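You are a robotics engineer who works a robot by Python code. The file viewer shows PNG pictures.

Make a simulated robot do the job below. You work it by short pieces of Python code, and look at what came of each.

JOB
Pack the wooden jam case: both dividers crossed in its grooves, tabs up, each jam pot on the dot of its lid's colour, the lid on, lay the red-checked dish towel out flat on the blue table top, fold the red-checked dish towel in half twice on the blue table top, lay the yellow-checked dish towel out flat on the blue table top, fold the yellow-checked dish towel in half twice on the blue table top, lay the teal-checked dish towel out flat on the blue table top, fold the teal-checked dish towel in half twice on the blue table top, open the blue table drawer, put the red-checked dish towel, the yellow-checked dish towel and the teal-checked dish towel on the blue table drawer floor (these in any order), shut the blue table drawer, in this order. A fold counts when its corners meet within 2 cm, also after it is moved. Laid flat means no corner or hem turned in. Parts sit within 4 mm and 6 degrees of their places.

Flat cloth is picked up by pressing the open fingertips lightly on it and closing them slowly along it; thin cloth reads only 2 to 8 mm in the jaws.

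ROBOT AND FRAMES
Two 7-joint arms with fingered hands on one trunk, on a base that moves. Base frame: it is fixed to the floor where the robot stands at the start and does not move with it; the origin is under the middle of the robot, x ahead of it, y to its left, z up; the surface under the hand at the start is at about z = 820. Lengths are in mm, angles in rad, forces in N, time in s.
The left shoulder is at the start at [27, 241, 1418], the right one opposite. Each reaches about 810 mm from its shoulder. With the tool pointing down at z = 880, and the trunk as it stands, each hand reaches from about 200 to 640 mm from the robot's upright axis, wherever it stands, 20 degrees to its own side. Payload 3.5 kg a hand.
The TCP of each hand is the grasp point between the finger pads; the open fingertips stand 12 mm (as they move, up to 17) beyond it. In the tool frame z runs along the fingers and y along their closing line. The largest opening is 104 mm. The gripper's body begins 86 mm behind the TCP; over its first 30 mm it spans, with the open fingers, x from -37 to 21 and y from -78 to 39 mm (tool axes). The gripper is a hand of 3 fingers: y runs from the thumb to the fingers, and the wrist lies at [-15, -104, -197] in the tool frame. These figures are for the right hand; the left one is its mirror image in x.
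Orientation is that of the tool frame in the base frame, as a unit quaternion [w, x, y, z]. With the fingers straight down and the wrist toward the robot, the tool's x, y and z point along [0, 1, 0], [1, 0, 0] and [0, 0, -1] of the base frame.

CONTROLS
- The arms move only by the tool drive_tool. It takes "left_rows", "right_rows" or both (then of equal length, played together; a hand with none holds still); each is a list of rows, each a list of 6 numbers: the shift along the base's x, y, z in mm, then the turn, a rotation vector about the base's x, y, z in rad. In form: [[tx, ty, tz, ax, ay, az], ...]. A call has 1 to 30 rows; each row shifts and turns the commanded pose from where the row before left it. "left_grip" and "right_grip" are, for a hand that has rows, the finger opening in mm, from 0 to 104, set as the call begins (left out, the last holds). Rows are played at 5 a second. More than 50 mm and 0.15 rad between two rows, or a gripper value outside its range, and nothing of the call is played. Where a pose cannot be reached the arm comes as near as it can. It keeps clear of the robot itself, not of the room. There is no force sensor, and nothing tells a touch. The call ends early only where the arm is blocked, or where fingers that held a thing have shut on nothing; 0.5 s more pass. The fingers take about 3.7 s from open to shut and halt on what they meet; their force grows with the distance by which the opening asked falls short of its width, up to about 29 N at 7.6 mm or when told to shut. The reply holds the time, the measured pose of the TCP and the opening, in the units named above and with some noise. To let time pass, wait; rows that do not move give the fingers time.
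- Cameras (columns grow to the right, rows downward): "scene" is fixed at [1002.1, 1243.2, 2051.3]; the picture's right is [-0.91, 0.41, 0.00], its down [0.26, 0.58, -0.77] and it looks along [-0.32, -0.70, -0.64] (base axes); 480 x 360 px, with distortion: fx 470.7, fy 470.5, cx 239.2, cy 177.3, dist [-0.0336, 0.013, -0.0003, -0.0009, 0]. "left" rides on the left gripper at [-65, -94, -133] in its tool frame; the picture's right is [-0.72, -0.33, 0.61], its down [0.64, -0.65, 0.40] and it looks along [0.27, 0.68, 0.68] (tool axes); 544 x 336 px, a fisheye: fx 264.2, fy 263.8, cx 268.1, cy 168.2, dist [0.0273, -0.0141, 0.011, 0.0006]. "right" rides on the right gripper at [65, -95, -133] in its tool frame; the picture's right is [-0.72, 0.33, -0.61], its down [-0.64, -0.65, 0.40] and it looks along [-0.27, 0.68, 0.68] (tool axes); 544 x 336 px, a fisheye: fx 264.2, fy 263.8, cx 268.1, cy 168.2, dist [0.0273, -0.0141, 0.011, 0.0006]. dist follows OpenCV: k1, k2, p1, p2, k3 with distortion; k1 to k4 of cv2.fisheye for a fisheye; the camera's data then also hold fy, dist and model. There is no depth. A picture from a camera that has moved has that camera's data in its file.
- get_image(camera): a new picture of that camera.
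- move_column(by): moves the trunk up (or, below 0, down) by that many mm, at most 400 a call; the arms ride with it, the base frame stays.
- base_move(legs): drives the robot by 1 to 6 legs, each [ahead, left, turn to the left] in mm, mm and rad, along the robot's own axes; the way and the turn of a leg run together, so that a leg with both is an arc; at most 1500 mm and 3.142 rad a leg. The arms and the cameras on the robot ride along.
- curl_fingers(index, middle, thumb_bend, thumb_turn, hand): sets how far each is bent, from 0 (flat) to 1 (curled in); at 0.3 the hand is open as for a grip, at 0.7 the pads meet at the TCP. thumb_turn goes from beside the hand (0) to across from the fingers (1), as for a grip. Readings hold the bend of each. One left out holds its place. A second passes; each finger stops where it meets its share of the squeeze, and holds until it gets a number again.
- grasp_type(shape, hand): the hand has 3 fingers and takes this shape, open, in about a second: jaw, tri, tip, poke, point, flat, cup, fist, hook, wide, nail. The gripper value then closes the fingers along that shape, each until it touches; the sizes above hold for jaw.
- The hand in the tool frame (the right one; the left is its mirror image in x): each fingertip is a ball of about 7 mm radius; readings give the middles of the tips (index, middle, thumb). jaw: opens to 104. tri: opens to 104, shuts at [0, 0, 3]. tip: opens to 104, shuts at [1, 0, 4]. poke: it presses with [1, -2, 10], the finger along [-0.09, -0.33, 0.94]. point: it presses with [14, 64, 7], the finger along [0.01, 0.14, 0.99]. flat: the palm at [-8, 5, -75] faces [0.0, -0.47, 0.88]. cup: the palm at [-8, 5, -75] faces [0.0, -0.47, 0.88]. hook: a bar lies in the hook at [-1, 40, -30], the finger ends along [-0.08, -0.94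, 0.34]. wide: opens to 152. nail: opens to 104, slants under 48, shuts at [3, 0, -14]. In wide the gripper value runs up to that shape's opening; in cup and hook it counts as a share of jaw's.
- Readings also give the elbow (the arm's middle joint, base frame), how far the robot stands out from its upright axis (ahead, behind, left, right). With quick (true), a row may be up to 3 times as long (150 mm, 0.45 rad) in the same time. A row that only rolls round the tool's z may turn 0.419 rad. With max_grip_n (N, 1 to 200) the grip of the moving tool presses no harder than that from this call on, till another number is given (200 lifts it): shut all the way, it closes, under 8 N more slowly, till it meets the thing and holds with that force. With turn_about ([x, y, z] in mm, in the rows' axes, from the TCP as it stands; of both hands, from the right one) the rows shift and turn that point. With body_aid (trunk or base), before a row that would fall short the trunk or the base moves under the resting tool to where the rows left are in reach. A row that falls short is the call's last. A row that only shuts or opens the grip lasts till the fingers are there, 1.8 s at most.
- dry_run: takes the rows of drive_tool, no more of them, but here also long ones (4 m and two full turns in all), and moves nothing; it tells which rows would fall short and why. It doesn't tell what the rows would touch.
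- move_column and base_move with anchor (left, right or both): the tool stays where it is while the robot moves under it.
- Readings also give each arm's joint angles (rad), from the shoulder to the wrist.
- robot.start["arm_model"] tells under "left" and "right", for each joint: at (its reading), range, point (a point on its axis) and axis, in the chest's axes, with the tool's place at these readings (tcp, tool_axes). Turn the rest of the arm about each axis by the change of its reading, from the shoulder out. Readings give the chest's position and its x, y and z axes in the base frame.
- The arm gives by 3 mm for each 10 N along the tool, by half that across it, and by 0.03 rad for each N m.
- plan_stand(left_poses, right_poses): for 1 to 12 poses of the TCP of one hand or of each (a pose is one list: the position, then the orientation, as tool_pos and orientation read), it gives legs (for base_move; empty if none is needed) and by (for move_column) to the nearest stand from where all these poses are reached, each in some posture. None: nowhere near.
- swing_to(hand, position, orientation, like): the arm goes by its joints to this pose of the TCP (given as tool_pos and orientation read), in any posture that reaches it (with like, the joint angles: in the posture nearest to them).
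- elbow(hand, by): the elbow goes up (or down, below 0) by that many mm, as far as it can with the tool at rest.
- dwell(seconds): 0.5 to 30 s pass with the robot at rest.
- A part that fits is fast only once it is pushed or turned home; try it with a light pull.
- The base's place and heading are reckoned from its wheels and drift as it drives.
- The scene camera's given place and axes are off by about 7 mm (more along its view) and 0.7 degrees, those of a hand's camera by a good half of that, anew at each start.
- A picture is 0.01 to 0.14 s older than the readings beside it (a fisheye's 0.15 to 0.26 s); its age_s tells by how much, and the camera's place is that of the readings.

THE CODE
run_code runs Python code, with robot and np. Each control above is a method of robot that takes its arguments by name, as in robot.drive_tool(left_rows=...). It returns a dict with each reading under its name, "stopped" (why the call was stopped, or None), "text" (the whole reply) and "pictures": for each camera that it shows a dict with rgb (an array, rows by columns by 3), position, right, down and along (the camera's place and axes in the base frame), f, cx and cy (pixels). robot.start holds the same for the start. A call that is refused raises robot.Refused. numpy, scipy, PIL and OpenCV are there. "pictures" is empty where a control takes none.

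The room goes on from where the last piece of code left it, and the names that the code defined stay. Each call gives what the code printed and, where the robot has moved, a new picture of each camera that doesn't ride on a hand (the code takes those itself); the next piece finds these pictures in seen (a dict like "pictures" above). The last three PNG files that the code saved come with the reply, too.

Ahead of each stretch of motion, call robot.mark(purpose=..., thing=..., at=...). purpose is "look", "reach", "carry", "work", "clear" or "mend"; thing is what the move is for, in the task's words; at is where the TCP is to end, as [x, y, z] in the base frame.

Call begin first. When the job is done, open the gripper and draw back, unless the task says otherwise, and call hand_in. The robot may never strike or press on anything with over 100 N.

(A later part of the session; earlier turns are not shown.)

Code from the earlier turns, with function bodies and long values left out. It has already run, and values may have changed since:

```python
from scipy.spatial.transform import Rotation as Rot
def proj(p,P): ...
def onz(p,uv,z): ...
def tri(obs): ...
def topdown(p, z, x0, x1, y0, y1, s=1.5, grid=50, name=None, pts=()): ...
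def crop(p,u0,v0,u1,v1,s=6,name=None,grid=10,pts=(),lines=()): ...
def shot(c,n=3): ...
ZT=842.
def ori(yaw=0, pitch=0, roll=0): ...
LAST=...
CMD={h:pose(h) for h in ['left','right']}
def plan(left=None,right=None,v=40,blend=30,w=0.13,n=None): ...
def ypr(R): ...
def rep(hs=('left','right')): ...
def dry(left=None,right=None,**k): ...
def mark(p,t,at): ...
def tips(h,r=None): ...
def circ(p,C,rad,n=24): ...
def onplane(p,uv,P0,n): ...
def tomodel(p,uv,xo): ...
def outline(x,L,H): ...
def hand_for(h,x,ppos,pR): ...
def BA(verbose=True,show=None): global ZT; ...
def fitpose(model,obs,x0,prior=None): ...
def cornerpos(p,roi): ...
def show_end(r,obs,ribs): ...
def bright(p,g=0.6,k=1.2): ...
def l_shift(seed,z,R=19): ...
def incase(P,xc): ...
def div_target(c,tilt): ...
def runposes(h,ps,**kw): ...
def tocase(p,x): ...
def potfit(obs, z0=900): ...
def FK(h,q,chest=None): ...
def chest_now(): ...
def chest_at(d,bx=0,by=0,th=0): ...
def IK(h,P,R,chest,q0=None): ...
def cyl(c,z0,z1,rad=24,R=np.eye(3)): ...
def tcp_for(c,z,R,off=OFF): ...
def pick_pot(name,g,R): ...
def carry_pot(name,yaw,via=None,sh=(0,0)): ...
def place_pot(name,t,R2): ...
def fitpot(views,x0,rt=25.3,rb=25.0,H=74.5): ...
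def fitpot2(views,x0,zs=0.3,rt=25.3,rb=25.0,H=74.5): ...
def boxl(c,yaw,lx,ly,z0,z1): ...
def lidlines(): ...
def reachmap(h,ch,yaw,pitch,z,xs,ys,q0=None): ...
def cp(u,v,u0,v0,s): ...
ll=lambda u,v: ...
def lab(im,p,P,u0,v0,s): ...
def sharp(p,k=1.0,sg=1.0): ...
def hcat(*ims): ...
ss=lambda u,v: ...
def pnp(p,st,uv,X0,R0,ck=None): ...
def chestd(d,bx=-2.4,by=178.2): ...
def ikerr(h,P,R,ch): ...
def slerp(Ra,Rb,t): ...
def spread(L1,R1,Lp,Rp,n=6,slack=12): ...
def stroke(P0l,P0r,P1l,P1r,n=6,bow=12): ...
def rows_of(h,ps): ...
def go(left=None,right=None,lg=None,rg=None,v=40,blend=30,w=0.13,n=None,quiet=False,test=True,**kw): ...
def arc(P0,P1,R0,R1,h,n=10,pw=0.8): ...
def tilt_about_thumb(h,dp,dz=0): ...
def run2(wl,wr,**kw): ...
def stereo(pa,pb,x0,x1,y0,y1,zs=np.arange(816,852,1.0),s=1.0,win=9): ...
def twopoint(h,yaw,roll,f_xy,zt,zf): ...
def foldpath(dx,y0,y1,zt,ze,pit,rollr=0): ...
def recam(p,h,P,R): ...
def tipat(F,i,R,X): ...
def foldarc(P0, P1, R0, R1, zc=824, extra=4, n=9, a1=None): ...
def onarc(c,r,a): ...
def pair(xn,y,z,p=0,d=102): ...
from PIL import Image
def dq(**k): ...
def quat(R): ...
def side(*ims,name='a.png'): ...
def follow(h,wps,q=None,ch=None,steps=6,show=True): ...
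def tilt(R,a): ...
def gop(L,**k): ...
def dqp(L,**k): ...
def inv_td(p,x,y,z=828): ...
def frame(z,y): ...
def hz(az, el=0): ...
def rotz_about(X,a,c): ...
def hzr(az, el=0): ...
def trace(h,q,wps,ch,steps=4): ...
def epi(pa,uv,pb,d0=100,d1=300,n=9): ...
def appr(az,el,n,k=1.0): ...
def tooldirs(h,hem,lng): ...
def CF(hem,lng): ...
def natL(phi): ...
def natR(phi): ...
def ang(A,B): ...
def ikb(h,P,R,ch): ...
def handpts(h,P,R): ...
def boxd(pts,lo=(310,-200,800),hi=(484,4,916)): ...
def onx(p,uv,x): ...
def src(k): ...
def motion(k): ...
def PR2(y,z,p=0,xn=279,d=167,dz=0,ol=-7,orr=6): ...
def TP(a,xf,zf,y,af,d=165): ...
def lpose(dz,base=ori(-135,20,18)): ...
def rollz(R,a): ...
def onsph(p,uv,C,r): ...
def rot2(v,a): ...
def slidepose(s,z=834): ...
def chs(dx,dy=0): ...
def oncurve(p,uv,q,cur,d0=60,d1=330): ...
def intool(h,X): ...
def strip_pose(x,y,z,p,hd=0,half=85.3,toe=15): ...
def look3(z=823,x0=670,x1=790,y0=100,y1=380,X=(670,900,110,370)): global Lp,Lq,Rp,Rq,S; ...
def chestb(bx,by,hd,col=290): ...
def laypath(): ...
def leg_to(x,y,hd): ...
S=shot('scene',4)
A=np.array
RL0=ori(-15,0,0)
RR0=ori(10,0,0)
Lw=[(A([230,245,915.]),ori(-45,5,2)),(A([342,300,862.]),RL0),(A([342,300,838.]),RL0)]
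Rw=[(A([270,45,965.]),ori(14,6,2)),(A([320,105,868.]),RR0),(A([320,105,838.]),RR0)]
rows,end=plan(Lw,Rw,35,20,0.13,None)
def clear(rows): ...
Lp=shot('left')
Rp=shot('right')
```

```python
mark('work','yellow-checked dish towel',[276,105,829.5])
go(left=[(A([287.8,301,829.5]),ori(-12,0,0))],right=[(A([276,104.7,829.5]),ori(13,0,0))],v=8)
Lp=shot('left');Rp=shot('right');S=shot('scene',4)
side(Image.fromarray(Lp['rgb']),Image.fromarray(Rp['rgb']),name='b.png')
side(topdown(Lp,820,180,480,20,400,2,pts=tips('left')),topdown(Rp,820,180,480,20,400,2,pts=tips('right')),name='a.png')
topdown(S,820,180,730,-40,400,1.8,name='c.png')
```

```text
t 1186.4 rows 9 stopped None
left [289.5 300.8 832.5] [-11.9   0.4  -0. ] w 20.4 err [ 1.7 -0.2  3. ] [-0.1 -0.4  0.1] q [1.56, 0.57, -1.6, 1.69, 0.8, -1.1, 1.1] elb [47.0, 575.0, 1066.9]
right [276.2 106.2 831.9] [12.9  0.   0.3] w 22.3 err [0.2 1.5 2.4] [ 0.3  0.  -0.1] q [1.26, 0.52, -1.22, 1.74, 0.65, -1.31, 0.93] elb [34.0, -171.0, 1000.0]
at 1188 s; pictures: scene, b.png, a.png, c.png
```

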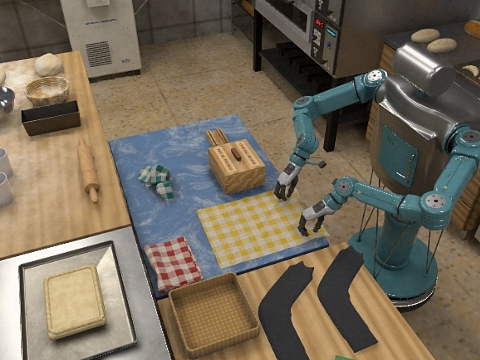

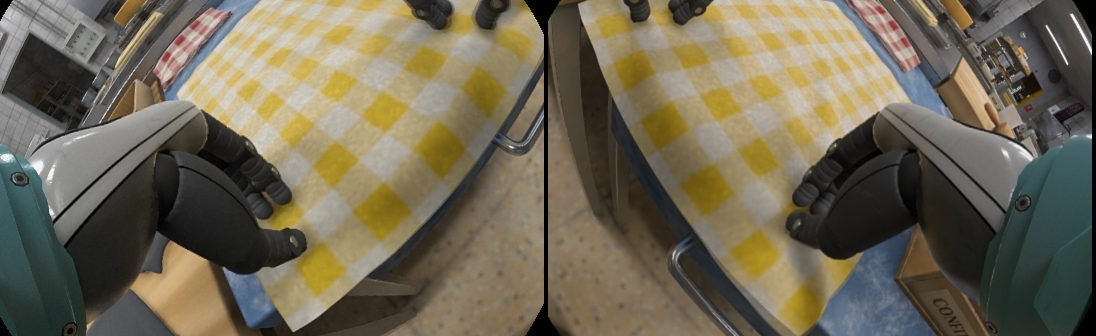

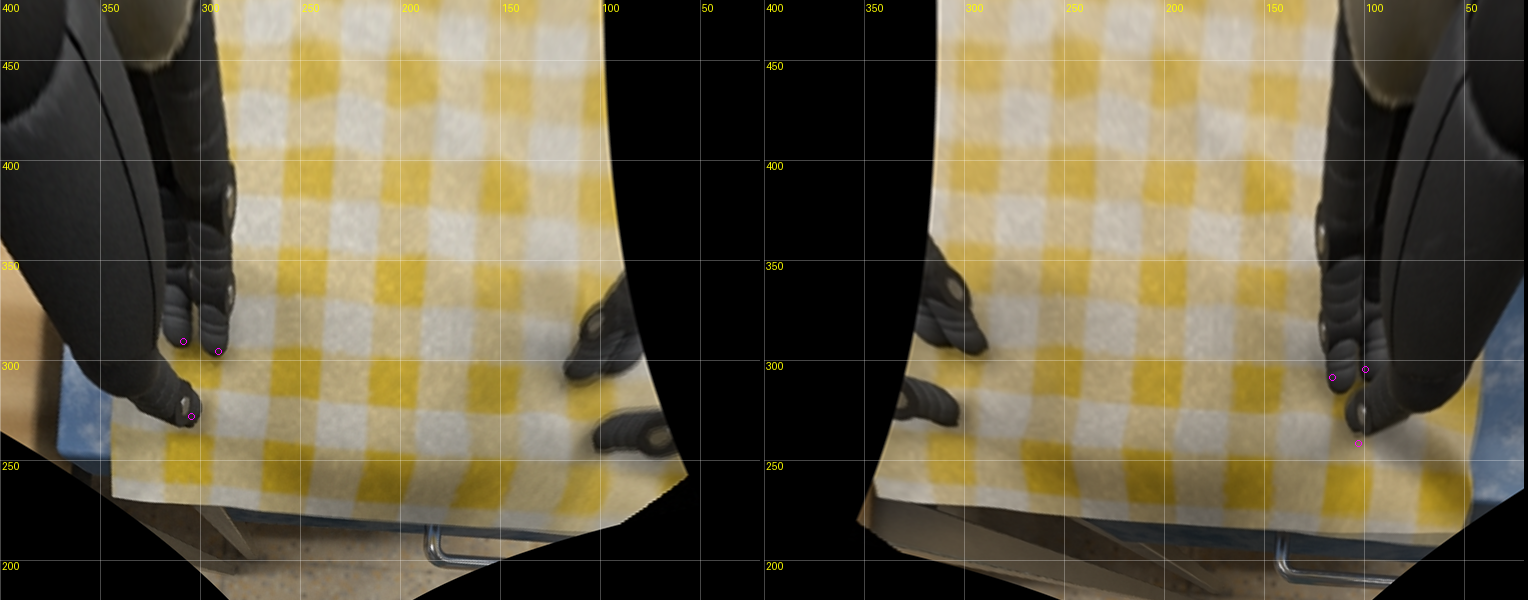

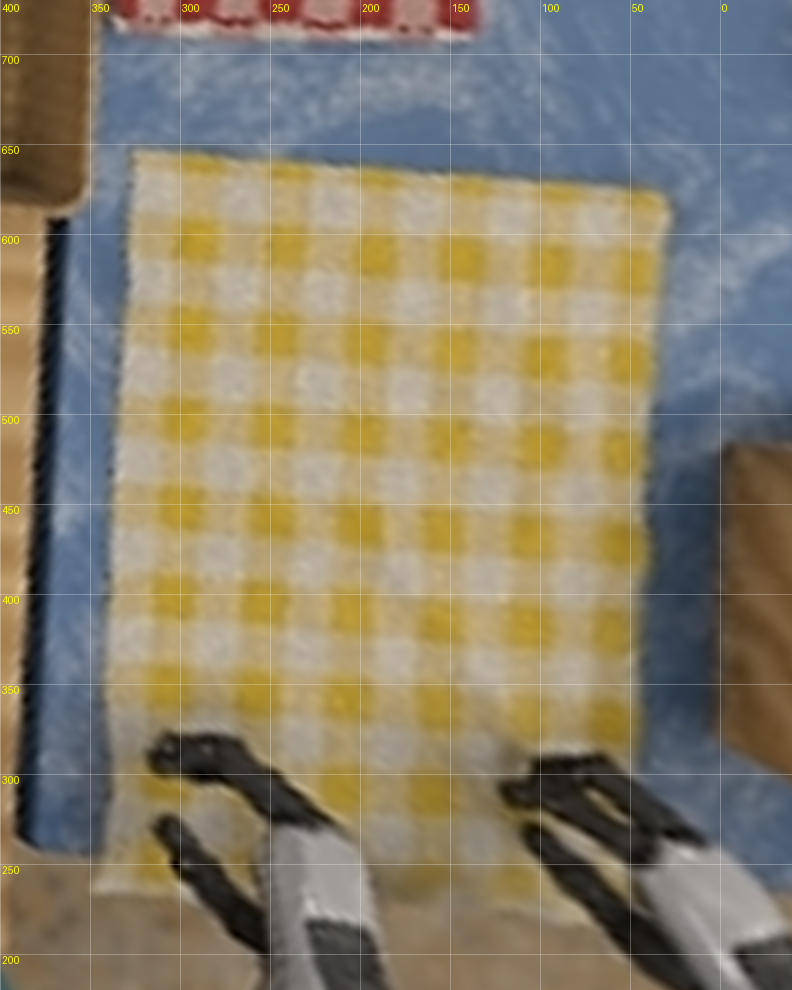

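```python
Lw=[(A([282.5,301,845.]),ori(-12,0,0)),(A([262,310,880.]),ori(-14,12,0)),(A([185,335,875.]),ori(-18,45,0))]
Rw=[(A([271,104.7,845.]),ori(13,0,0)),(A([250,92,880.]),ori(12,12,0)),(A([170,62,875.]),ori(10,45,0))]
print(dq(left=Lw,right=Rw,v=25))
go(left=[(A([281.8,301.3,829.5]),ori(-12,0,0))],right=[(A([270.5,105,829.5]),ori(13,0,0))],v=6,quiet=True)
mark('reach','yellow-checked dish towel',[170,62,875])
go(left=Lw,right=Rw,v=25,blend=8)
Lp=shot('left');Rp=shot('right');S=shot('scene',4)
side(Image.fromarray(Lp['rgb']),Image.fromarray(Rp['rgb']),name='b.png')
side(topdown(Lp,820,180,680,20,400,2),topdown(Rp,820,180,680,20,400,2),name='a.png')
topdown(S,820,180,730,-40,400,1.8,name='c.png')
```

```text
every row is in reach
t 1191.1 rows 9 stopped None
left [185.2 334.9 874.3] [-18.1  44.9   0.1] w 18.3 err [ 0.2 -0.1 -0.7] [ 0.1  0.  -0. ] q [1.11, 1.02, -1.66, 2.36, -0.66, -1.09, 1.71] elb [-75.0, 678.0, 1012.0]
right [169.4  63.  874.2] [ 9.7 45.   0.3] w 20.2 err [-0.6  1.  -0.8] [ 0.2  0.  -0.1] q [0.76, 0.9, -1.37, 2.41, -0.7, -1.28, 1.5] elb [-93.0, -263.0, 952.0]
at 1191 s; pictures: scene, b.png, a.png, c.png
```

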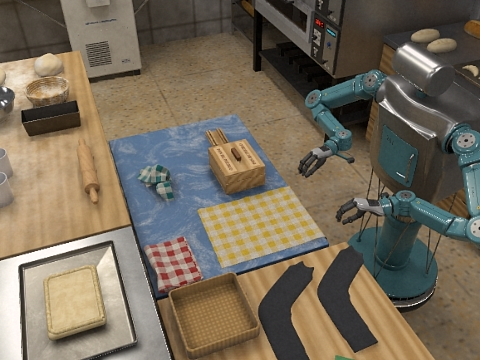

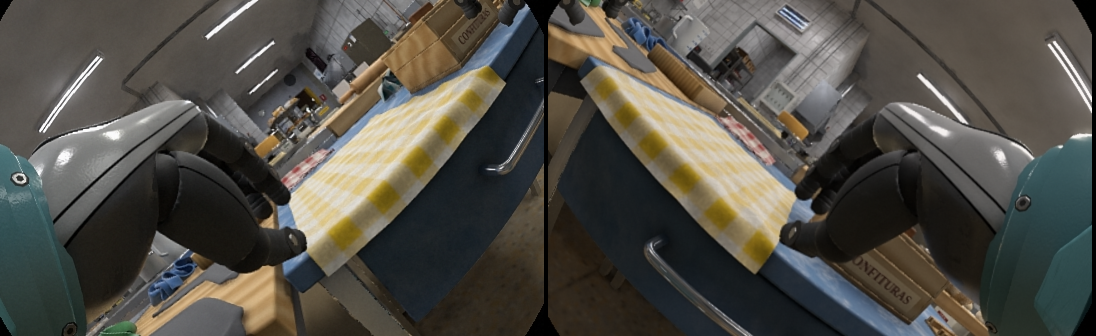

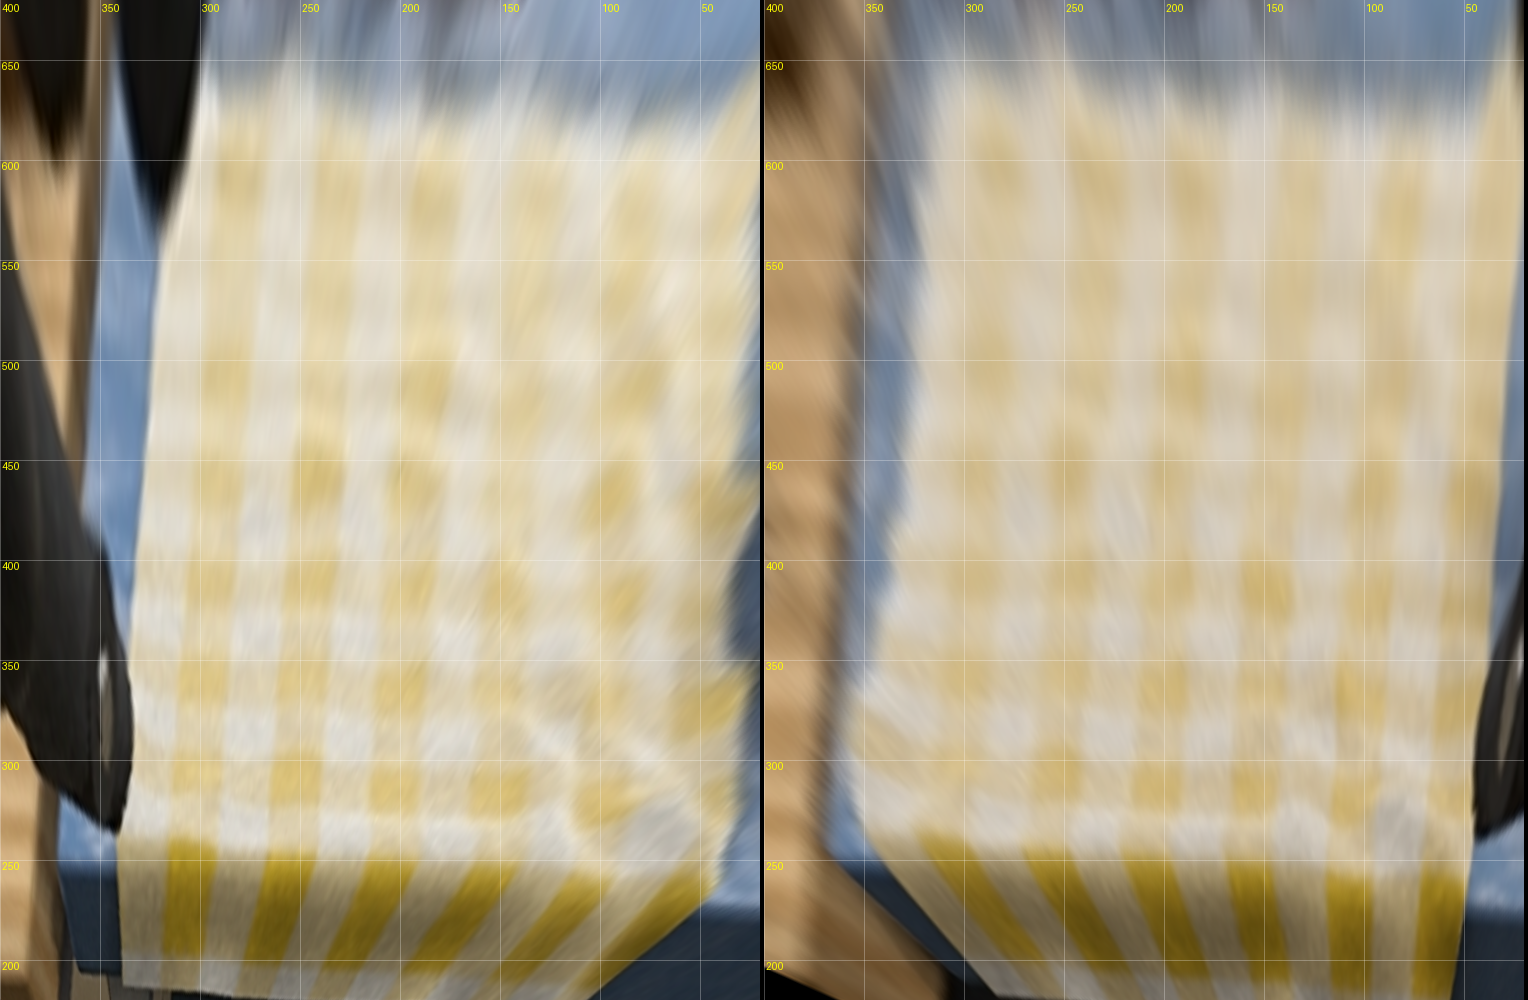

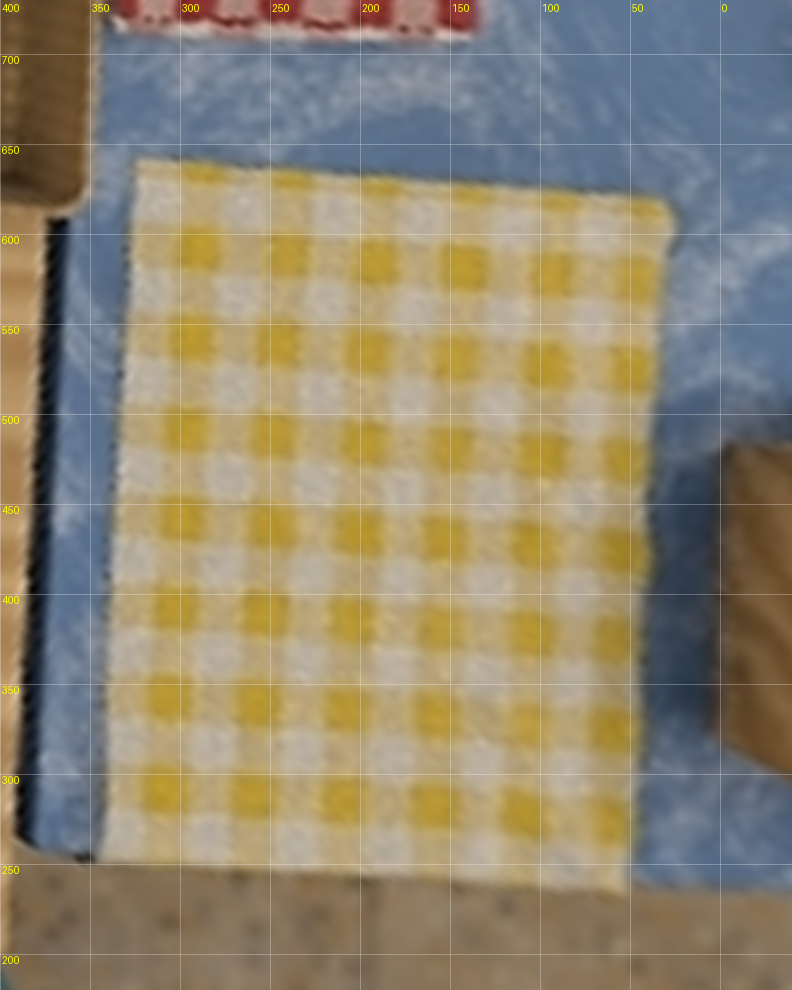

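```python
a=crop(Lp,275,215,375,305,7,None); b=crop(Lp,450,40,530,130,7,None)
side(a,b,name='a.png')
a=crop(bright(Rp,0.7,1.1),15,45,105,135,7,None); b=crop(bright(Rp,0.7,1.1),150,195,260,290,7,None)
side(a,b,name='b.png')
```

```text
at 1191 s; pictures: a.png, b.png
```

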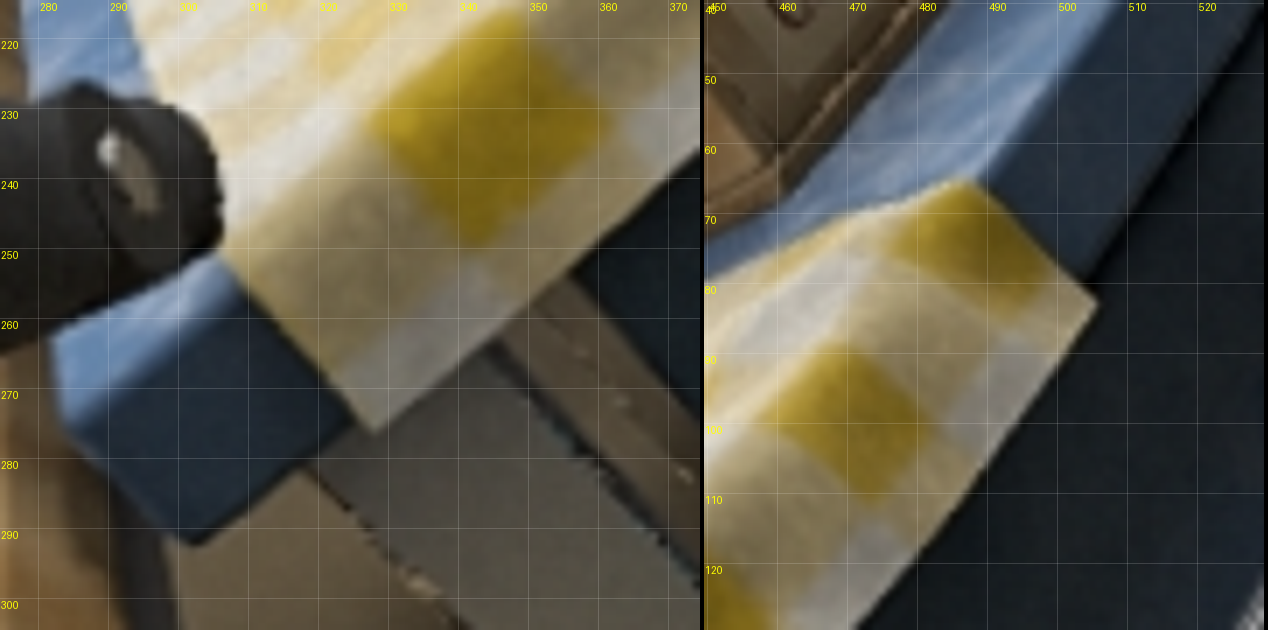

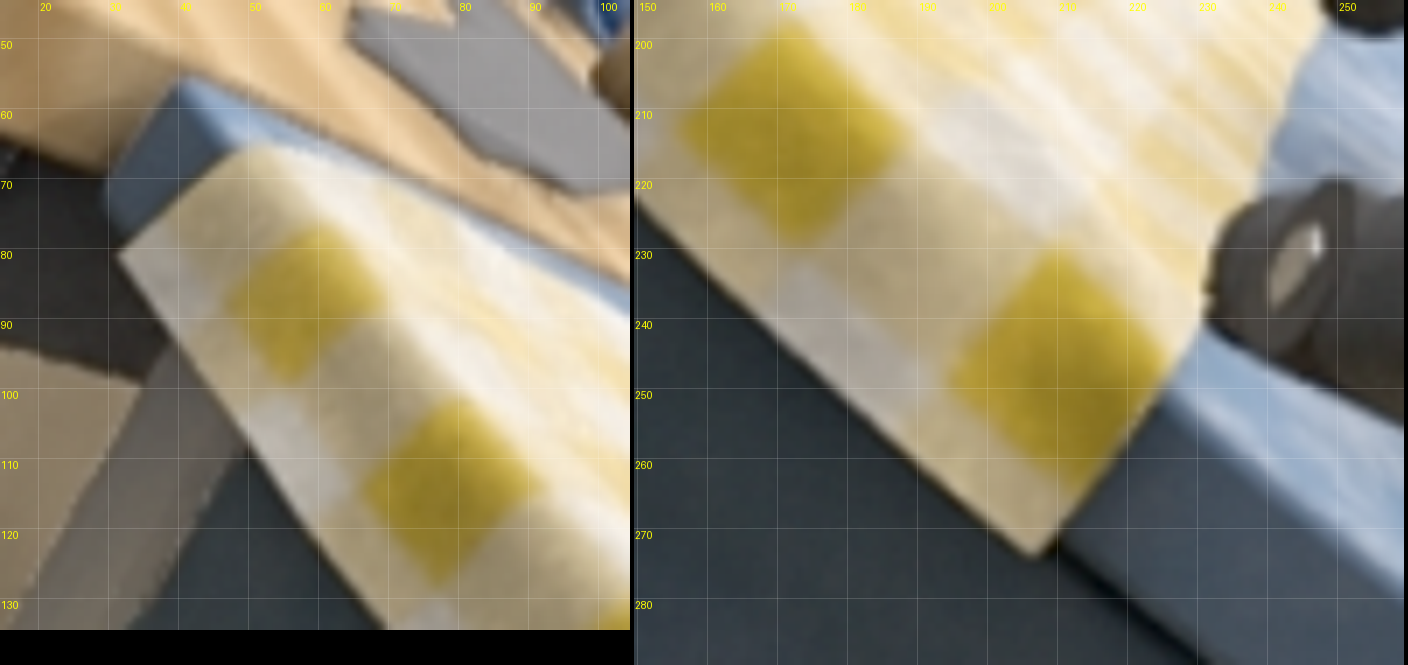

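```python
for nm,ul,ur in (('L tip',(328,276.5),(31,81)),('L check low',(342.5,251),(46,88)),('L check top',(326,232),(60,76)),('L check low2',(363,232),(56,100)),
                 ('R tip',(506,83),(206.5,274.5)),('R chk low',(493,85.5),(194,249)),('R chk top',(476,74),(210,229.5)),('R side top',(486.5,65),(226,247)),
                 ('table corner top',(283.5,275),(40,56)),('table corner bot',(302,292.5),(29,72))):
    X,e=tri([(Lp,ul),(Rp,ur)]); print(nm,X.round(1),np.round(e,1).ravel())
print([onz(Lp,u,817.8).round(1) for u in ((490,66),(506,42),(306,256))],[onz(Rp,u,817.8).round(1) for u in ((226,250),(258,278),(47,66))])
print([onz(Lp,u,792).round(1) for u in ((505,78),(526,44),(324,275))],[onz(Rp,u,792).round(1) for u in ((211,272),(231,288))])
```

```text
L tip [239.2 342.  794.4] [-0.1 -0.1 -0.1  0. ]
L check low [242.6 317.  802.2] [-0.2 -0.2 -0.2  0.2]
L check top [251.1 316.2 822.8] [ 0.4  0.5  0.4 -0.3]
L check low2 [240.8 292.  802.9] [-0.4 -0.5 -0.4  0.3]
R tip [220.5  47.5 791.2] [ 0.1  0.1  0.1 -0.1]
R chk low [221.1  71.9 803.6] [ 0.2  0.2  0.2 -0.2]
R chk top [233.3  71.7 824. ] [ 0.1  0.1  0.1 -0.1]
R side top [228.6  50.2 822. ] [-0.  -0.  -0.1  0.1]
table corner top [257.4 372.9 817.1] [ 0.1  0.1  0.1 -0. ]
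table corner bot [255.8 372.  791.9] [-0.3 -0.4 -0.3  0.3]
[array([228. ,  46.1, 817.8]), array([228.3, -19.8, 817.8]), array([254.9, 344.7, 817.8])] [array([234.2,  47.1, 817.8]), array([226.9,   6.9, 817.8]), array([251.3, 344.9, 817.8])]
[array([228.2,  32.7, 792. ]), array([224.7, -59.8, 792. ]), array([252. , 344.7, 792. ])] [array([229. ,  44.2, 792. ]), array([227.3,  19.1, 792. ])]
at 1191 s; pictures: none, as the robot has not moved
```

```python
def tcp_from_thumb(T,R,o): return A(T,float)-R@A([0,-(o/2+8),3.])
fL,fR=252.5,232.5; yL,yR=325.,65.
for yl,yr in ((-5,-5),(-12,2),(-20,10)):
    RL=ori(yl,70,0); RR=ori(yr,70,0)
    Lw=[(tcp_from_thumb((fL-75,yL+6,800),ori(yl,62,0),48),ori(yl,62,0)),(tcp_from_thumb((fL-48,yL+4,778),RL,48),RL),(tcp_from_thumb((fL-6,yL,779),RL,48),RL)]
    Rw=[(tcp_from_thumb((fR-75,yR+3,798),ori(yr,62,0),48),ori(yr,62,0)),(tcp_from_thumb((fR-48,yR+2,776),RR,48),RR),(tcp_from_thumb((fR-4,yR,777),RR,48),RR)]
    print(yl,yr,dq(left=Lw,right=Rw,v=20))
    follow('left',Lw);follow('right',Rw)
print([ (j['range']) for j in robot.start['arm_model']['left']['joints']] if 'joints' in robot.start['arm_model']['left'] else robot.start['arm_model']['left'])
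```

```text
-5 -5 every row is in reach
   [189.83 329.92 829.66] [ 0.86  0.75 -1.7   2.03 -1.17 -1.45  1.9 ] 0.0 [-72. 621. 934.]
   [212.59 328.29 809.1 ] [ 0.85  0.65 -1.72  1.77 -1.33 -1.47  2.07] 0.0 [-65. 597. 919.]
   [254.59 324.29 810.1 ] [ 0.9   0.6  -1.68  1.66 -1.27 -1.4   2.13] 0.0 [-48. 584. 923.]
   [169.83  66.92 827.66] [ 0.59  0.62 -1.46  2.02 -1.27 -1.53  1.69] 0.0 [-107. -197.  885.]
   [192.59  66.29 807.1 ] [ 0.61  0.56 -1.48  1.77 -1.41 -1.53  1.88] 0.0 [ -99. -180.  879.]
   [236.59  64.29 808.1 ] [ 0.68  0.53 -1.44  1.68 -1.35 -1.45  1.93] 0.0 [ -80. -172.  884.]
-12 2 every row is in reach
   [189.6  328.43 829.66] [ 0.89  0.82 -1.72  2.03 -1.22 -1.31  1.99] 0.0 [-76. 638. 949.]
   [212.45 327.31 809.1 ] [ 0.87  0.72 -1.73  1.77 -1.39 -1.36  2.18] 0.0 [-68. 613. 930.]
   [254.45 323.31 810.1 ] [ 0.93  0.66 -1.7   1.66 -1.34 -1.29  2.24] 0.0 [-50. 600. 933.]
   [169.87  68.43 827.66] [ 0.61  0.71 -1.47  2.05 -1.28 -1.4   1.77] 0.0 [-110. -219.  899.]
   [192.62  67.28 807.1 ] [ 0.62  0.63 -1.49  1.8  -1.44 -1.42  1.97] 0.0 [-102. -201.  890.]
   [236.62  65.28 808.1 ] [ 0.69  0.6  -1.45  1.7  -1.39 -1.34  2.02] 0.0 [ -82. -192.  894.]
-20 10 every row is in reach
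   [189.13 326.77 829.66] [ 0.92  0.89 -1.73  2.02 -1.3  -1.15  2.12] 0.0 [-81. 654. 965.]
   [212.14 326.22 809.1 ] [ 0.9   0.78 -1.74  1.76 -1.49 -1.24  2.32] 0.0 [-70. 628. 943.]
   [254.14 322.22 810.1 ] [ 0.95  0.72 -1.71  1.64 -1.45 -1.17  2.39] 0.0 [-52. 613. 944.]
   [169.69  70.15 827.66] [ 0.63  0.8  -1.48  2.07 -1.31 -1.26  1.87] 0.0 [-112. -241.  917.]
   [192.5   68.41 807.1 ] [ 0.64  0.71 -1.5   1.82 -1.5  -1.29  2.09] 0.0 [-103. -221.  904.]
   [236.5   66.41 808.1 ] [ 0.71  0.68 -1.46  1.71 -1.45 -1.22  2.15] 0.0 [ -84. -212.  907.]
{'at': [0.75154, 0.69918, -0.95627, 2.38185, 0.46827, -1.79978, 1.17269], 'range': [[-1.15192, 2.96706], [-0.40143, 2.56563], [-2.56563, 2.56563], [0.03491, 2.51327], [-2.86234, 2.86234], [-2.00713, 2.00713], [-3.00197, 3.00197]], 'point': [[20.0, 173.5, 0.0], [20.0, 240.5, 0.0], [67.3, 298.7, -50.6], [200.0, 416.6, -168.4], [240.7, 336.4, -142.6], [270.7, 166.5, -64.6], [304.7, 166.6, -107.8]], 'axis': [[0.0, -1.0, 0.0], [0.7306, 0.0, 0.6828], [-0.5226, -0.6435, 0.5592], [-0.3436, -0.4413, -0.829], [-0.1584, 0.8973, -0.412], [-0.7245, -0.3891, -0.5689], [-0.6174, -0.0008, 0.7867]], 'slides': [False, False, False, False, False, False, False], 'tcp': [379.1, 151.6, -259.7], 'tool_axes': [[-0.0017, 1.0, -0.0003], [0.9998, 0.0017, 0.0196], [0.0196, -0.0003, -0.9998]]}
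at 1191 s; pictures: scene
```

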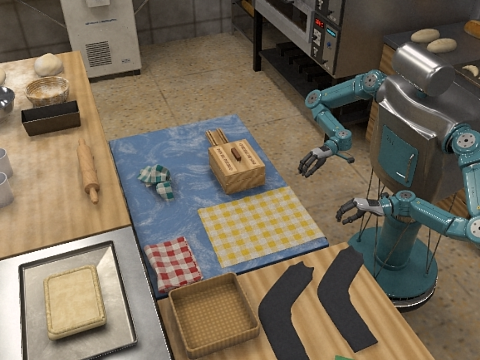

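```python
print(onz(S,(343,243),828).round(),onz(S,(400,320),828).round())
RL=ori(-5,70,0); RR=ori(-5,70,0)
ql=follow('left',[(A([254,324,810.]),RL)],show=False); qr=follow('right',[(A([236,64,808.]),RR)],show=False)
def fp(x,z,p,yc=195,hd=-4): return strip_pose(x,yc,z,p,hd,130,0)
W1=[fp(235,826,70),fp(255,865,55,194),fp(300,940,15,191)]
ch=chest_now(); print(ch[0],chestb(-303.5,195.8,0.5)[0])
oL=trace('left',ql,[w[0] for w in W1],ch); oR=trace('right',qr,[w[1] for w in W1],ch)
for o in oL+oR: print(o[0],round(o[1],1),o[2].round())
for B in (230,260,290):
    ch2=(ch[0]+A([B,-15,0]),ch[1]); print('B',B)
    for pe in (-15,-30):
        W2=[fp(300+B,940,15,176),fp(590,880,pe,176),fp(612,838,pe,176)]
        a=trace('left',oL[-1][0],[w[0] for w in W2],ch2); b=trace('right',oR[-1][0],[w[1] for w in W2],ch2)
        for o in (a[-1],b[-1]): print(pe,o[0],round(o[1],1),o[2].round())
```

```text
[216. 406. 828.] [235. 737. 828.]
[-233.5  194.6 1129.7] [-233.5   196.41 1128.  ]
[ 1.04  0.72 -1.58  2.02 -0.8  -1.3   1.77] 0.0 [-34. 614. 962.]
[ 1.51  0.64 -1.33  1.9   0.58 -1.34  1.18] 0.0 [  35.  595. 1067.]
[ 0.78  0.63 -1.32  2.05 -0.9  -1.39  1.57] 0.0 [ -63. -201.  912.]
[ 1.19  0.52 -0.95  1.98  0.34 -1.65  1.05] 0.0 [  27. -174.  991.]
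B 230
-15 [ 1.56  0.1  -1.28  0.61  1.07 -1.2   0.43] 0.0 [ 312.  426. 1071.]
-15 [ 1.37  0.17 -0.9   0.9   0.67 -1.43  0.61] 0.0 [ 303.  -89. 1026.]
-30 [ 1.63 -0.08 -1.25  0.2   1.18 -1.27  0.2 ] 29.9 [ 311.  372. 1093.]
-30 [ 1.6  -0.07 -0.89  0.2   0.82 -1.36  0.31] 13.1 [ 316.  -15. 1093.]
B 260
-15 [ 1.52  0.26 -1.31  0.96  1.04 -1.27  0.62] 0.0 [ 335.  472. 1059.]
-15 [ 1.3   0.26 -0.91  1.15  0.67 -1.52  0.71] 0.0 [ 321. -115. 1006.]
-30 [ 1.63 -0.09 -1.27  0.2   1.21 -1.34  0.2 ] 10.2 [ 341.  370. 1093.]
-30 [ 1.48  0.06 -0.87  0.57  0.79 -1.54  0.45] 0.0 [ 343.  -53. 1057.]
B 290
-15 [ 1.49  0.36 -1.32  1.19  1.02 -1.32  0.75] 0.0 [ 357.  502. 1053.]
-15 [ 1.24  0.33 -0.91  1.35  0.67 -1.59  0.79] 0.0 [ 339. -136.  992.]
-30 [ 1.56  0.11 -1.28  0.64  1.19 -1.45  0.43] 0.0 [ 372.  428. 1072.]
-30 [ 1.36  0.19 -0.88  0.94  0.8  -1.67  0.6 ] 0.0 [ 362.  -93. 1024.]
at 1191 s; pictures: none, as the robot has not moved
```

```python
RL=ori(-5,70,0); RR=ori(-5,70,0)
Lw=[(tcp_from_thumb((fL-75,yL+6,800),ori(-8,62,0),48),ori(-8,62,0)),(tcp_from_thumb((fL-48,yL+4,779),RL,48),RL),(tcp_from_thumb((fL-6,yL,780),RL,48),RL)]
Rw=[(tcp_from_thumb((fR-75,yR+3,798),ori(-2,62,0),48),ori(-2,62,0)),(tcp_from_thumb((fR-48,yR+2,777),RR,48),RR),(tcp_from_thumb((fR-4,yR,778),RR,48),RR)]
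mark('reach','yellow-checked dish towel',Rw[-1][0])
go(left=Lw,right=Rw,lg=48,rg=48,v=16,blend=8)
print(tips('left').round(1),tips('right').round(1))
Lp=shot('left');Rp=shot('right')
Lb=bright(Lp,0.6,1.0); Rb=bright(Rp,0.6,1.0)
side(crop(Lb,220,140,400,320,4,None),crop(Rb,140,140,320,320,4,None),name='a.png')
side(Image.fromarray(Lb['rgb']),Image.fromarray(Rb['rgb']),name='b.png')
```

```text
t 1193.6 rows 10 stopped None
left [255.1 324.4 810.5] [-4.5 70.1 -0.5] w 46.6 err [ 0.5  0.1 -0.6] [-0.2 -0.   0. ] q [0.89, 0.61, -1.65, 1.66, -1.29, -1.38, 2.12] elb [-51.0, 585.0, 919.0]
right [236.5  65.3 808.1] [-5.1 69.9  0.2] w 47.9 err [-0.1  1.  -1. ] [0.1 0.1 0.1] q [0.66, 0.52, -1.42, 1.68, -1.36, -1.44, 1.92] elb [-83.0, -171.0, 881.0]
[[268.4 317.6 837.9]
 [270.1 334.4 838.4]
 [247.3 324.9 779.2]] [[250.8  69.8 835.9]
 [249.8  52.9 835.7]
 [227.9  65.8 777. ]]
at 1194 s; pictures: scene, a.png, b.png
```

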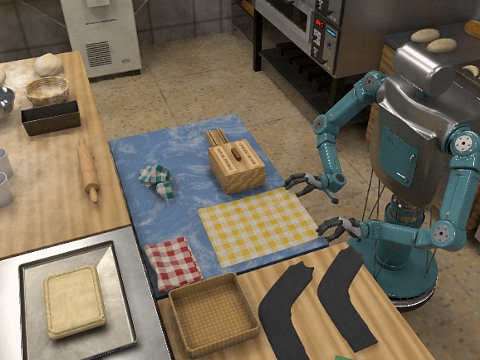

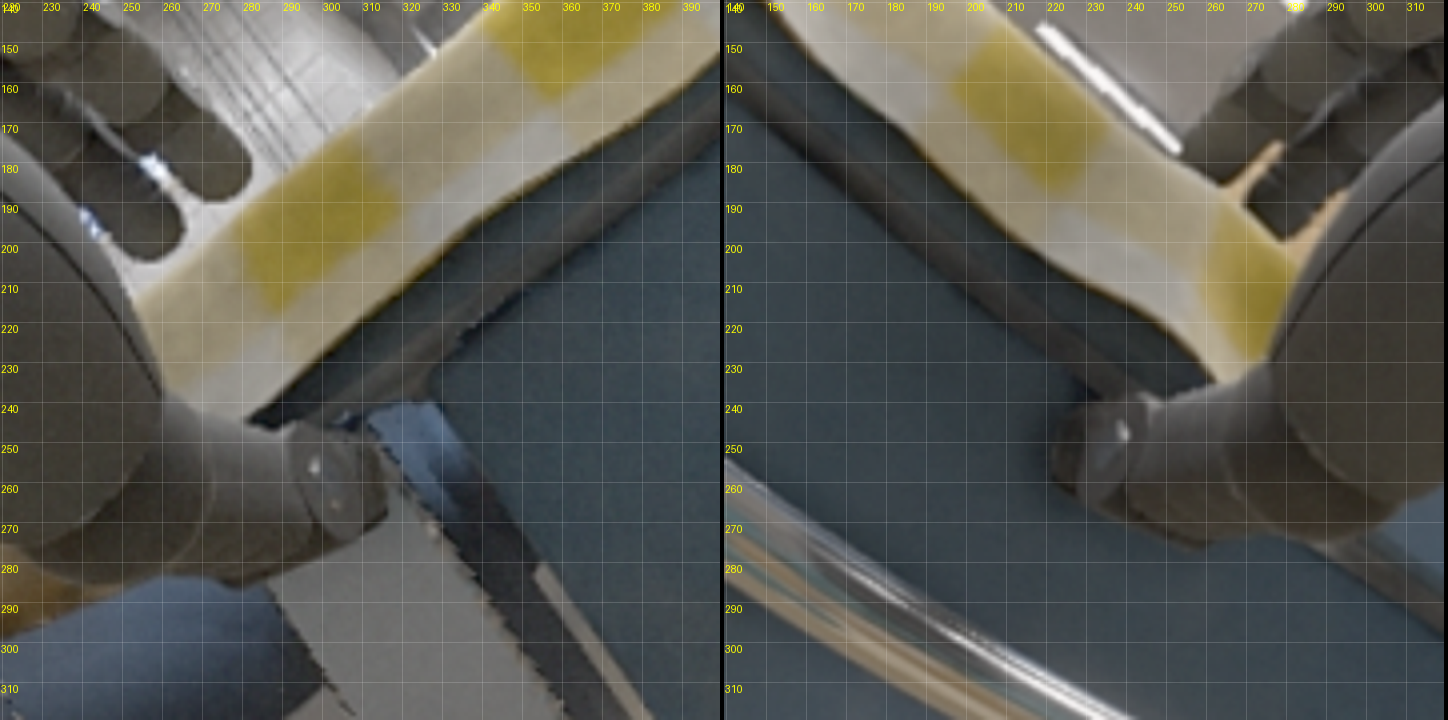

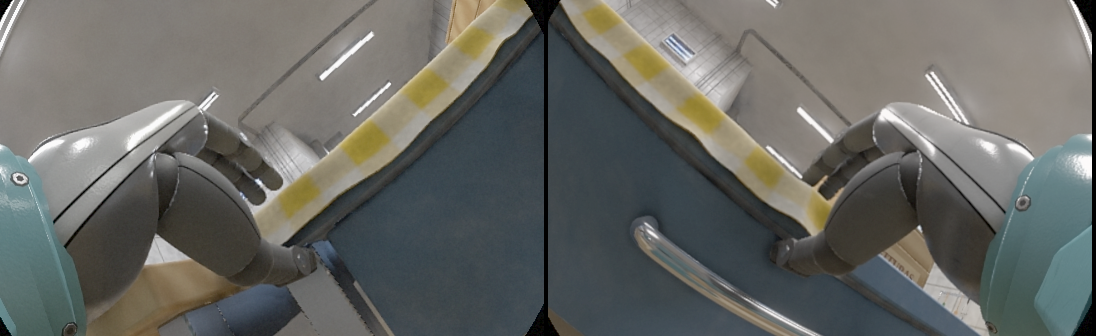

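```python
PL=[A(p) for p in [(242.6,317,802.2),(239.2,342,794.4),(240.8,292,802.9),(251.1,316.2,822.8),(237.3,317,793.5),(235.5,292,793.5),(252.5,325,792),(250,295,792)]]
PR=[A(p) for p in [(221.1,71.9,803.6),(220.5,47.5,791.2),(233.3,71.7,824),(219,72,792.5),(221,97,792.5),(233,72,792),(235,97,792)]]
Lp=shot('left');Rp=shot('right')
Lb=bright(Lp,0.6,1.0); Rb=bright(Rp,0.6,1.0)
side(crop(Lb,240,150,380,290,5,None,pts=[proj(Lp,p) for p in PL]),crop(Rb,160,140,300,280,5,None,pts=[proj(Rp,p) for p in PR]),name='a.png')
print([np.round(proj(Lp,p)) for p in PL],[np.round(proj(Rp,p)) for p in PR])
```

```text
Traceback (most recent call last):
  File "code576", line 5, in <module>
    side(crop(Lb,240,150,380,290,5,None,pts=[proj(Lp,p) for p in PL]),crop(Rb,160,140,300,280,5,None,pts=[proj(Rp,p) for p in PR]),name='a.png')
         ~~~~^^^^^^^^^^^^^^^^^^^^^^^^^^^^^^^^^^^^^^^^^^^^^^^^^^^^^^^^
  File "code2", line 67, in crop
    u,v=f(*proj(p,P)); d.ellipse([u-3,v-3,u+3,v+3],outline=(255,0,255,255))
           ~~~~^^^^^
  File "code2", line 9, in proj
    X=(P.reshape(-1,3)-np.array(p['position']))@cam_R(p).T
       ~~~~~~~~~^^^^^^
ValueError: cannot reshape array of size 2 into shape (3)
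at 1194 s; pictures: none, as the robot has not moved
```

```python
side(crop(Lb,240,150,380,290,5,None,pts=PL),crop(Rb,160,140,300,280,5,None,pts=PR),name='a.png')
print([np.round(proj(Lp,p)) for p in PL],[np.round(proj(Rp,p)) for p in PR])
```

```text
[array([289., 220.]), array([261., 256.]), array([323., 193.]), array([277., 193.]), array([295., 233.]), array([331., 205.]), array([293., 242.]), array([333., 212.])] [array([257., 214.]), array([273., 252.]), array([264., 188.]), array([248., 229.]), array([215., 203.]), array([237., 227.]), array([207., 203.])]
at 1194 s; pictures: a.png
```

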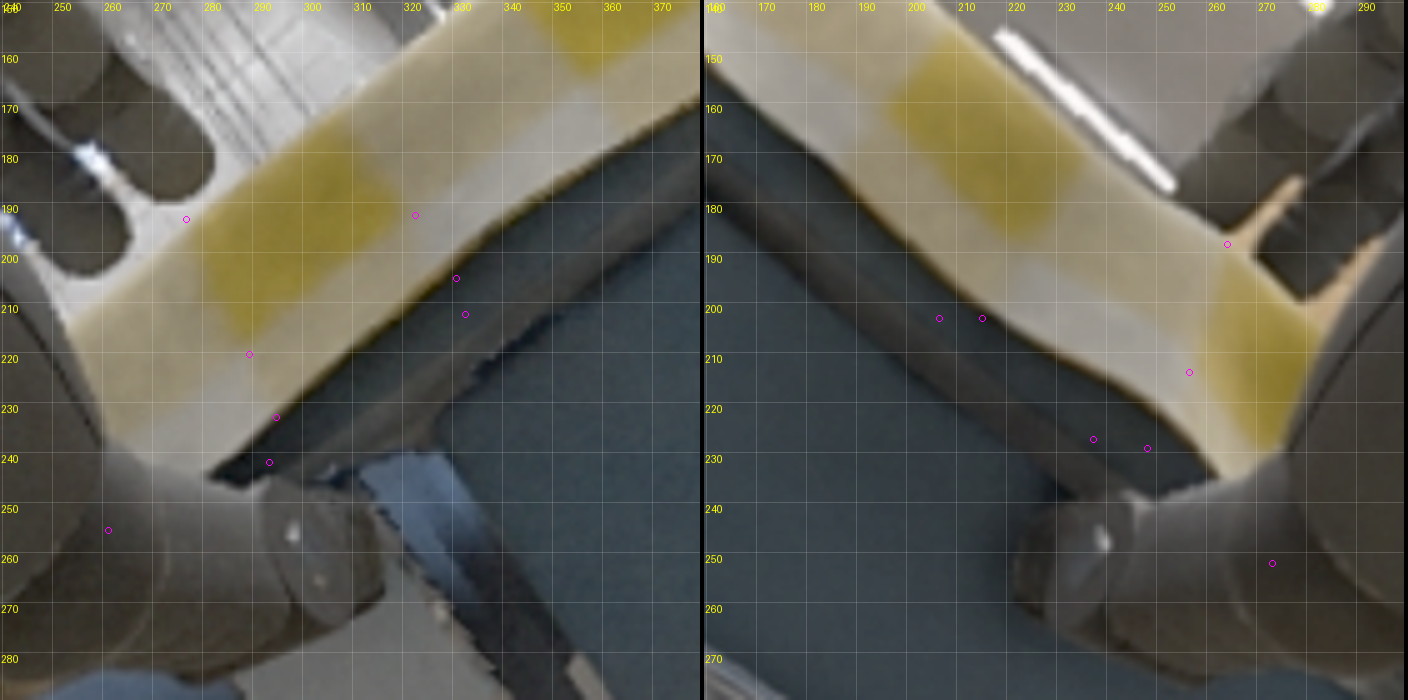

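```python
Lw=[(tcp_from_thumb(T,RL,48),RL) for T in ((245,yL,786),(242.3,yL,793),(242,yL,816))]
Rw=[(tcp_from_thumb(T,RR,48),RR) for T in ((226.5,yR-0.5,784.5),(223.3,yR-0.8,792),(222.8,yR-0.8,816))]
mark('reach','yellow-checked dish towel',Rw[-1][0])
go(left=Lw,right=Rw,v=6,blend=2)
print(tips('left').round(1),tips('right').round(1))
Lp=shot('left');Rp=shot('right')
Lb=bright(Lp,0.6,1.0); Rb=bright(Rp,0.6,1.0)
side(crop(Lb,220,140,400,320,4,None),crop(Rb,140,140,320,320,4,None),name='a.png')
side(Image.fromarray(Lb['rgb']),Image.fromarray(Rb['rgb']),name='b.png')
```

```text
t 1195.5 rows 8 stopped None
left [250.4 323.7 846.1] [-4.5 70.  -0.6] w 47.2 err [ 0.3 -0.6 -1. ] [-0.2  0.1 -0.1] q [0.91, 0.66, -1.62, 1.81, -1.24, -1.37, 2.01] elb [-51.0, 600.0, 930.0]
right [230.8  64.6 846. ] [-5.1 69.9  0.2] w 48.3 err [-0.1  1.1 -1.1] [0.1 0.1 0.1] q [0.69, 0.58, -1.4, 1.84, -1.31, -1.44, 1.81] elb [-80.0, -186.0, 891.0]
[[263.8 316.9 873.5]
 [265.5 333.7 874. ]
 [242.5 324.2 814.8]] [[245.1  69.1 873.8]
 [244.1  52.2 873.6]
 [222.2  65.1 814.9]]
at 1196 s; pictures: scene, a.png, b.png
```

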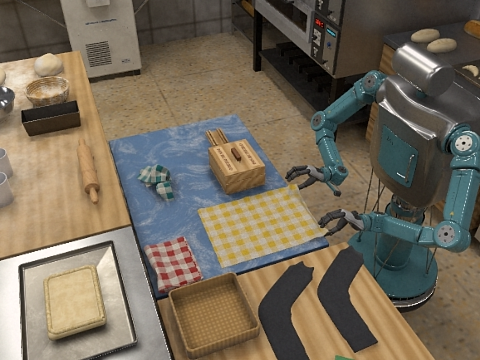

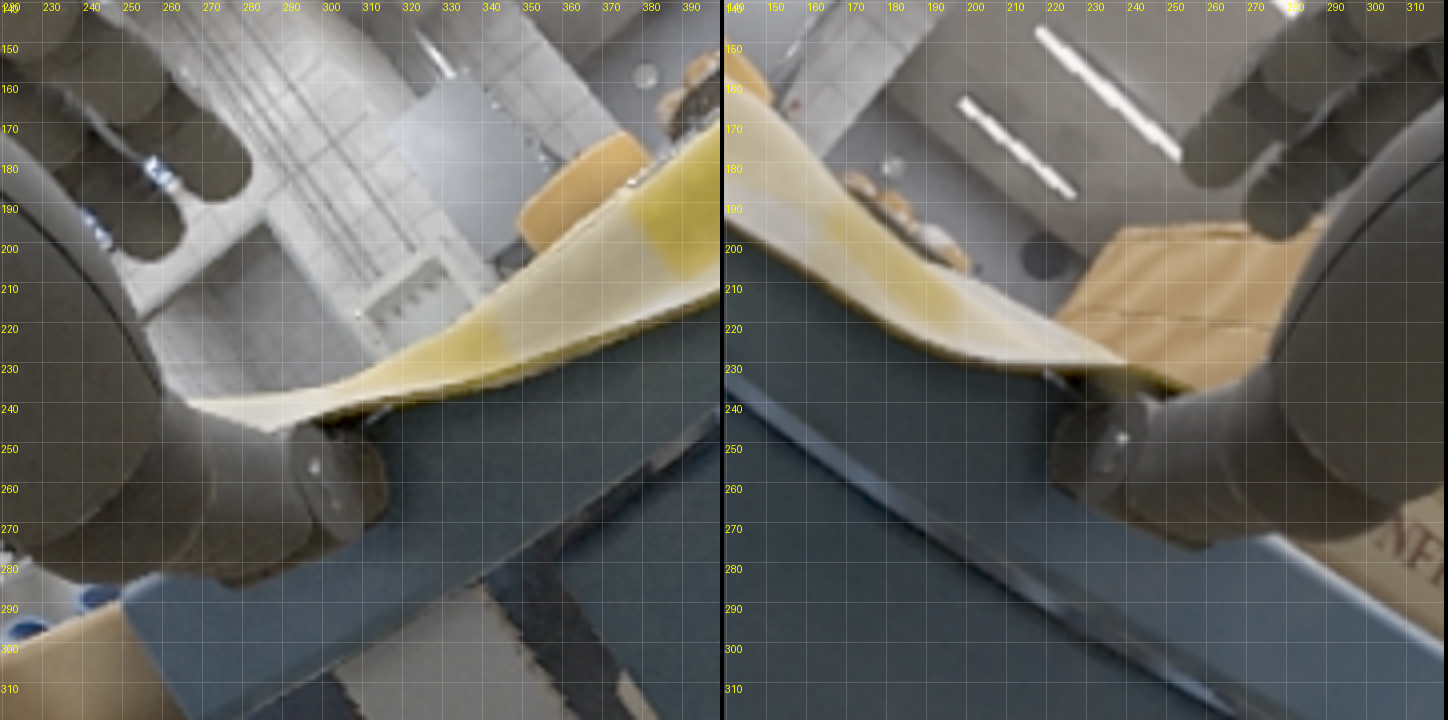

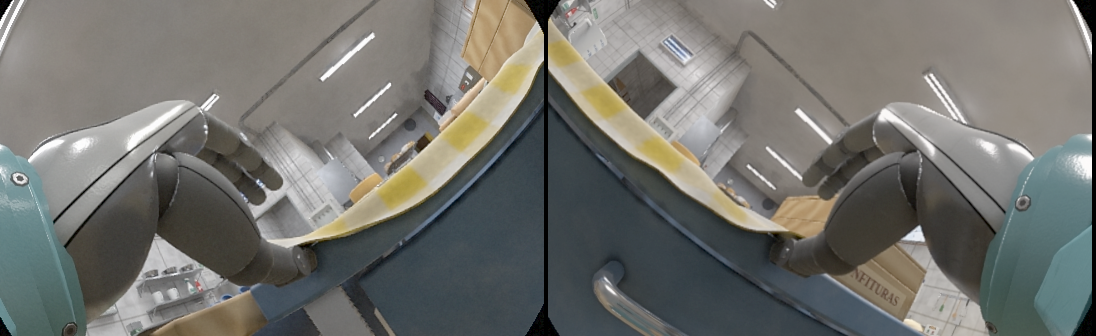

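```python
S=shot('scene',8)
side(topdown(S,825,170,300,280,400,5,pts=tips('left')[2:]),topdown(S,825,150,280,0,120,5,pts=tips('right')[2:]),name='a.png')
for nm,p,uvs in (('L',Lp,[(300,243),(320,239),(345,233),(286,247)]),('R',Rp,[(238,231),(220,231),(200,230),(256,238)])):
    h='left' if nm=='L' else 'right'
    for uv in uvs:
        print(nm,uv,[ (np.round(X).astype(int).tolist()) for X in epi(p,uv,None,130,170,3)])
```

```text
L (300, 243) [[218, 313, 821], [237, 318, 823], [256, 324, 826]]
L (320, 239) [[220, 304, 817], [240, 308, 819], [259, 312, 821]]
L (345, 233) [[222, 293, 812], [242, 295, 813], [262, 297, 814]]
L (286, 247) [[215, 319, 823], [234, 326, 826], [253, 332, 828]]
R (238, 231) [[192, 86, 822], [210, 77, 825], [228, 69, 828]]
R (220, 231) [[196, 92, 817], [214, 85, 820], [233, 77, 822]]
R (200, 230) [[199, 100, 812], [218, 93, 813], [237, 87, 815]]
R (256, 238) [[188, 78, 824], [205, 68, 828], [222, 59, 831]]
at 1196 s; pictures: a.png
```

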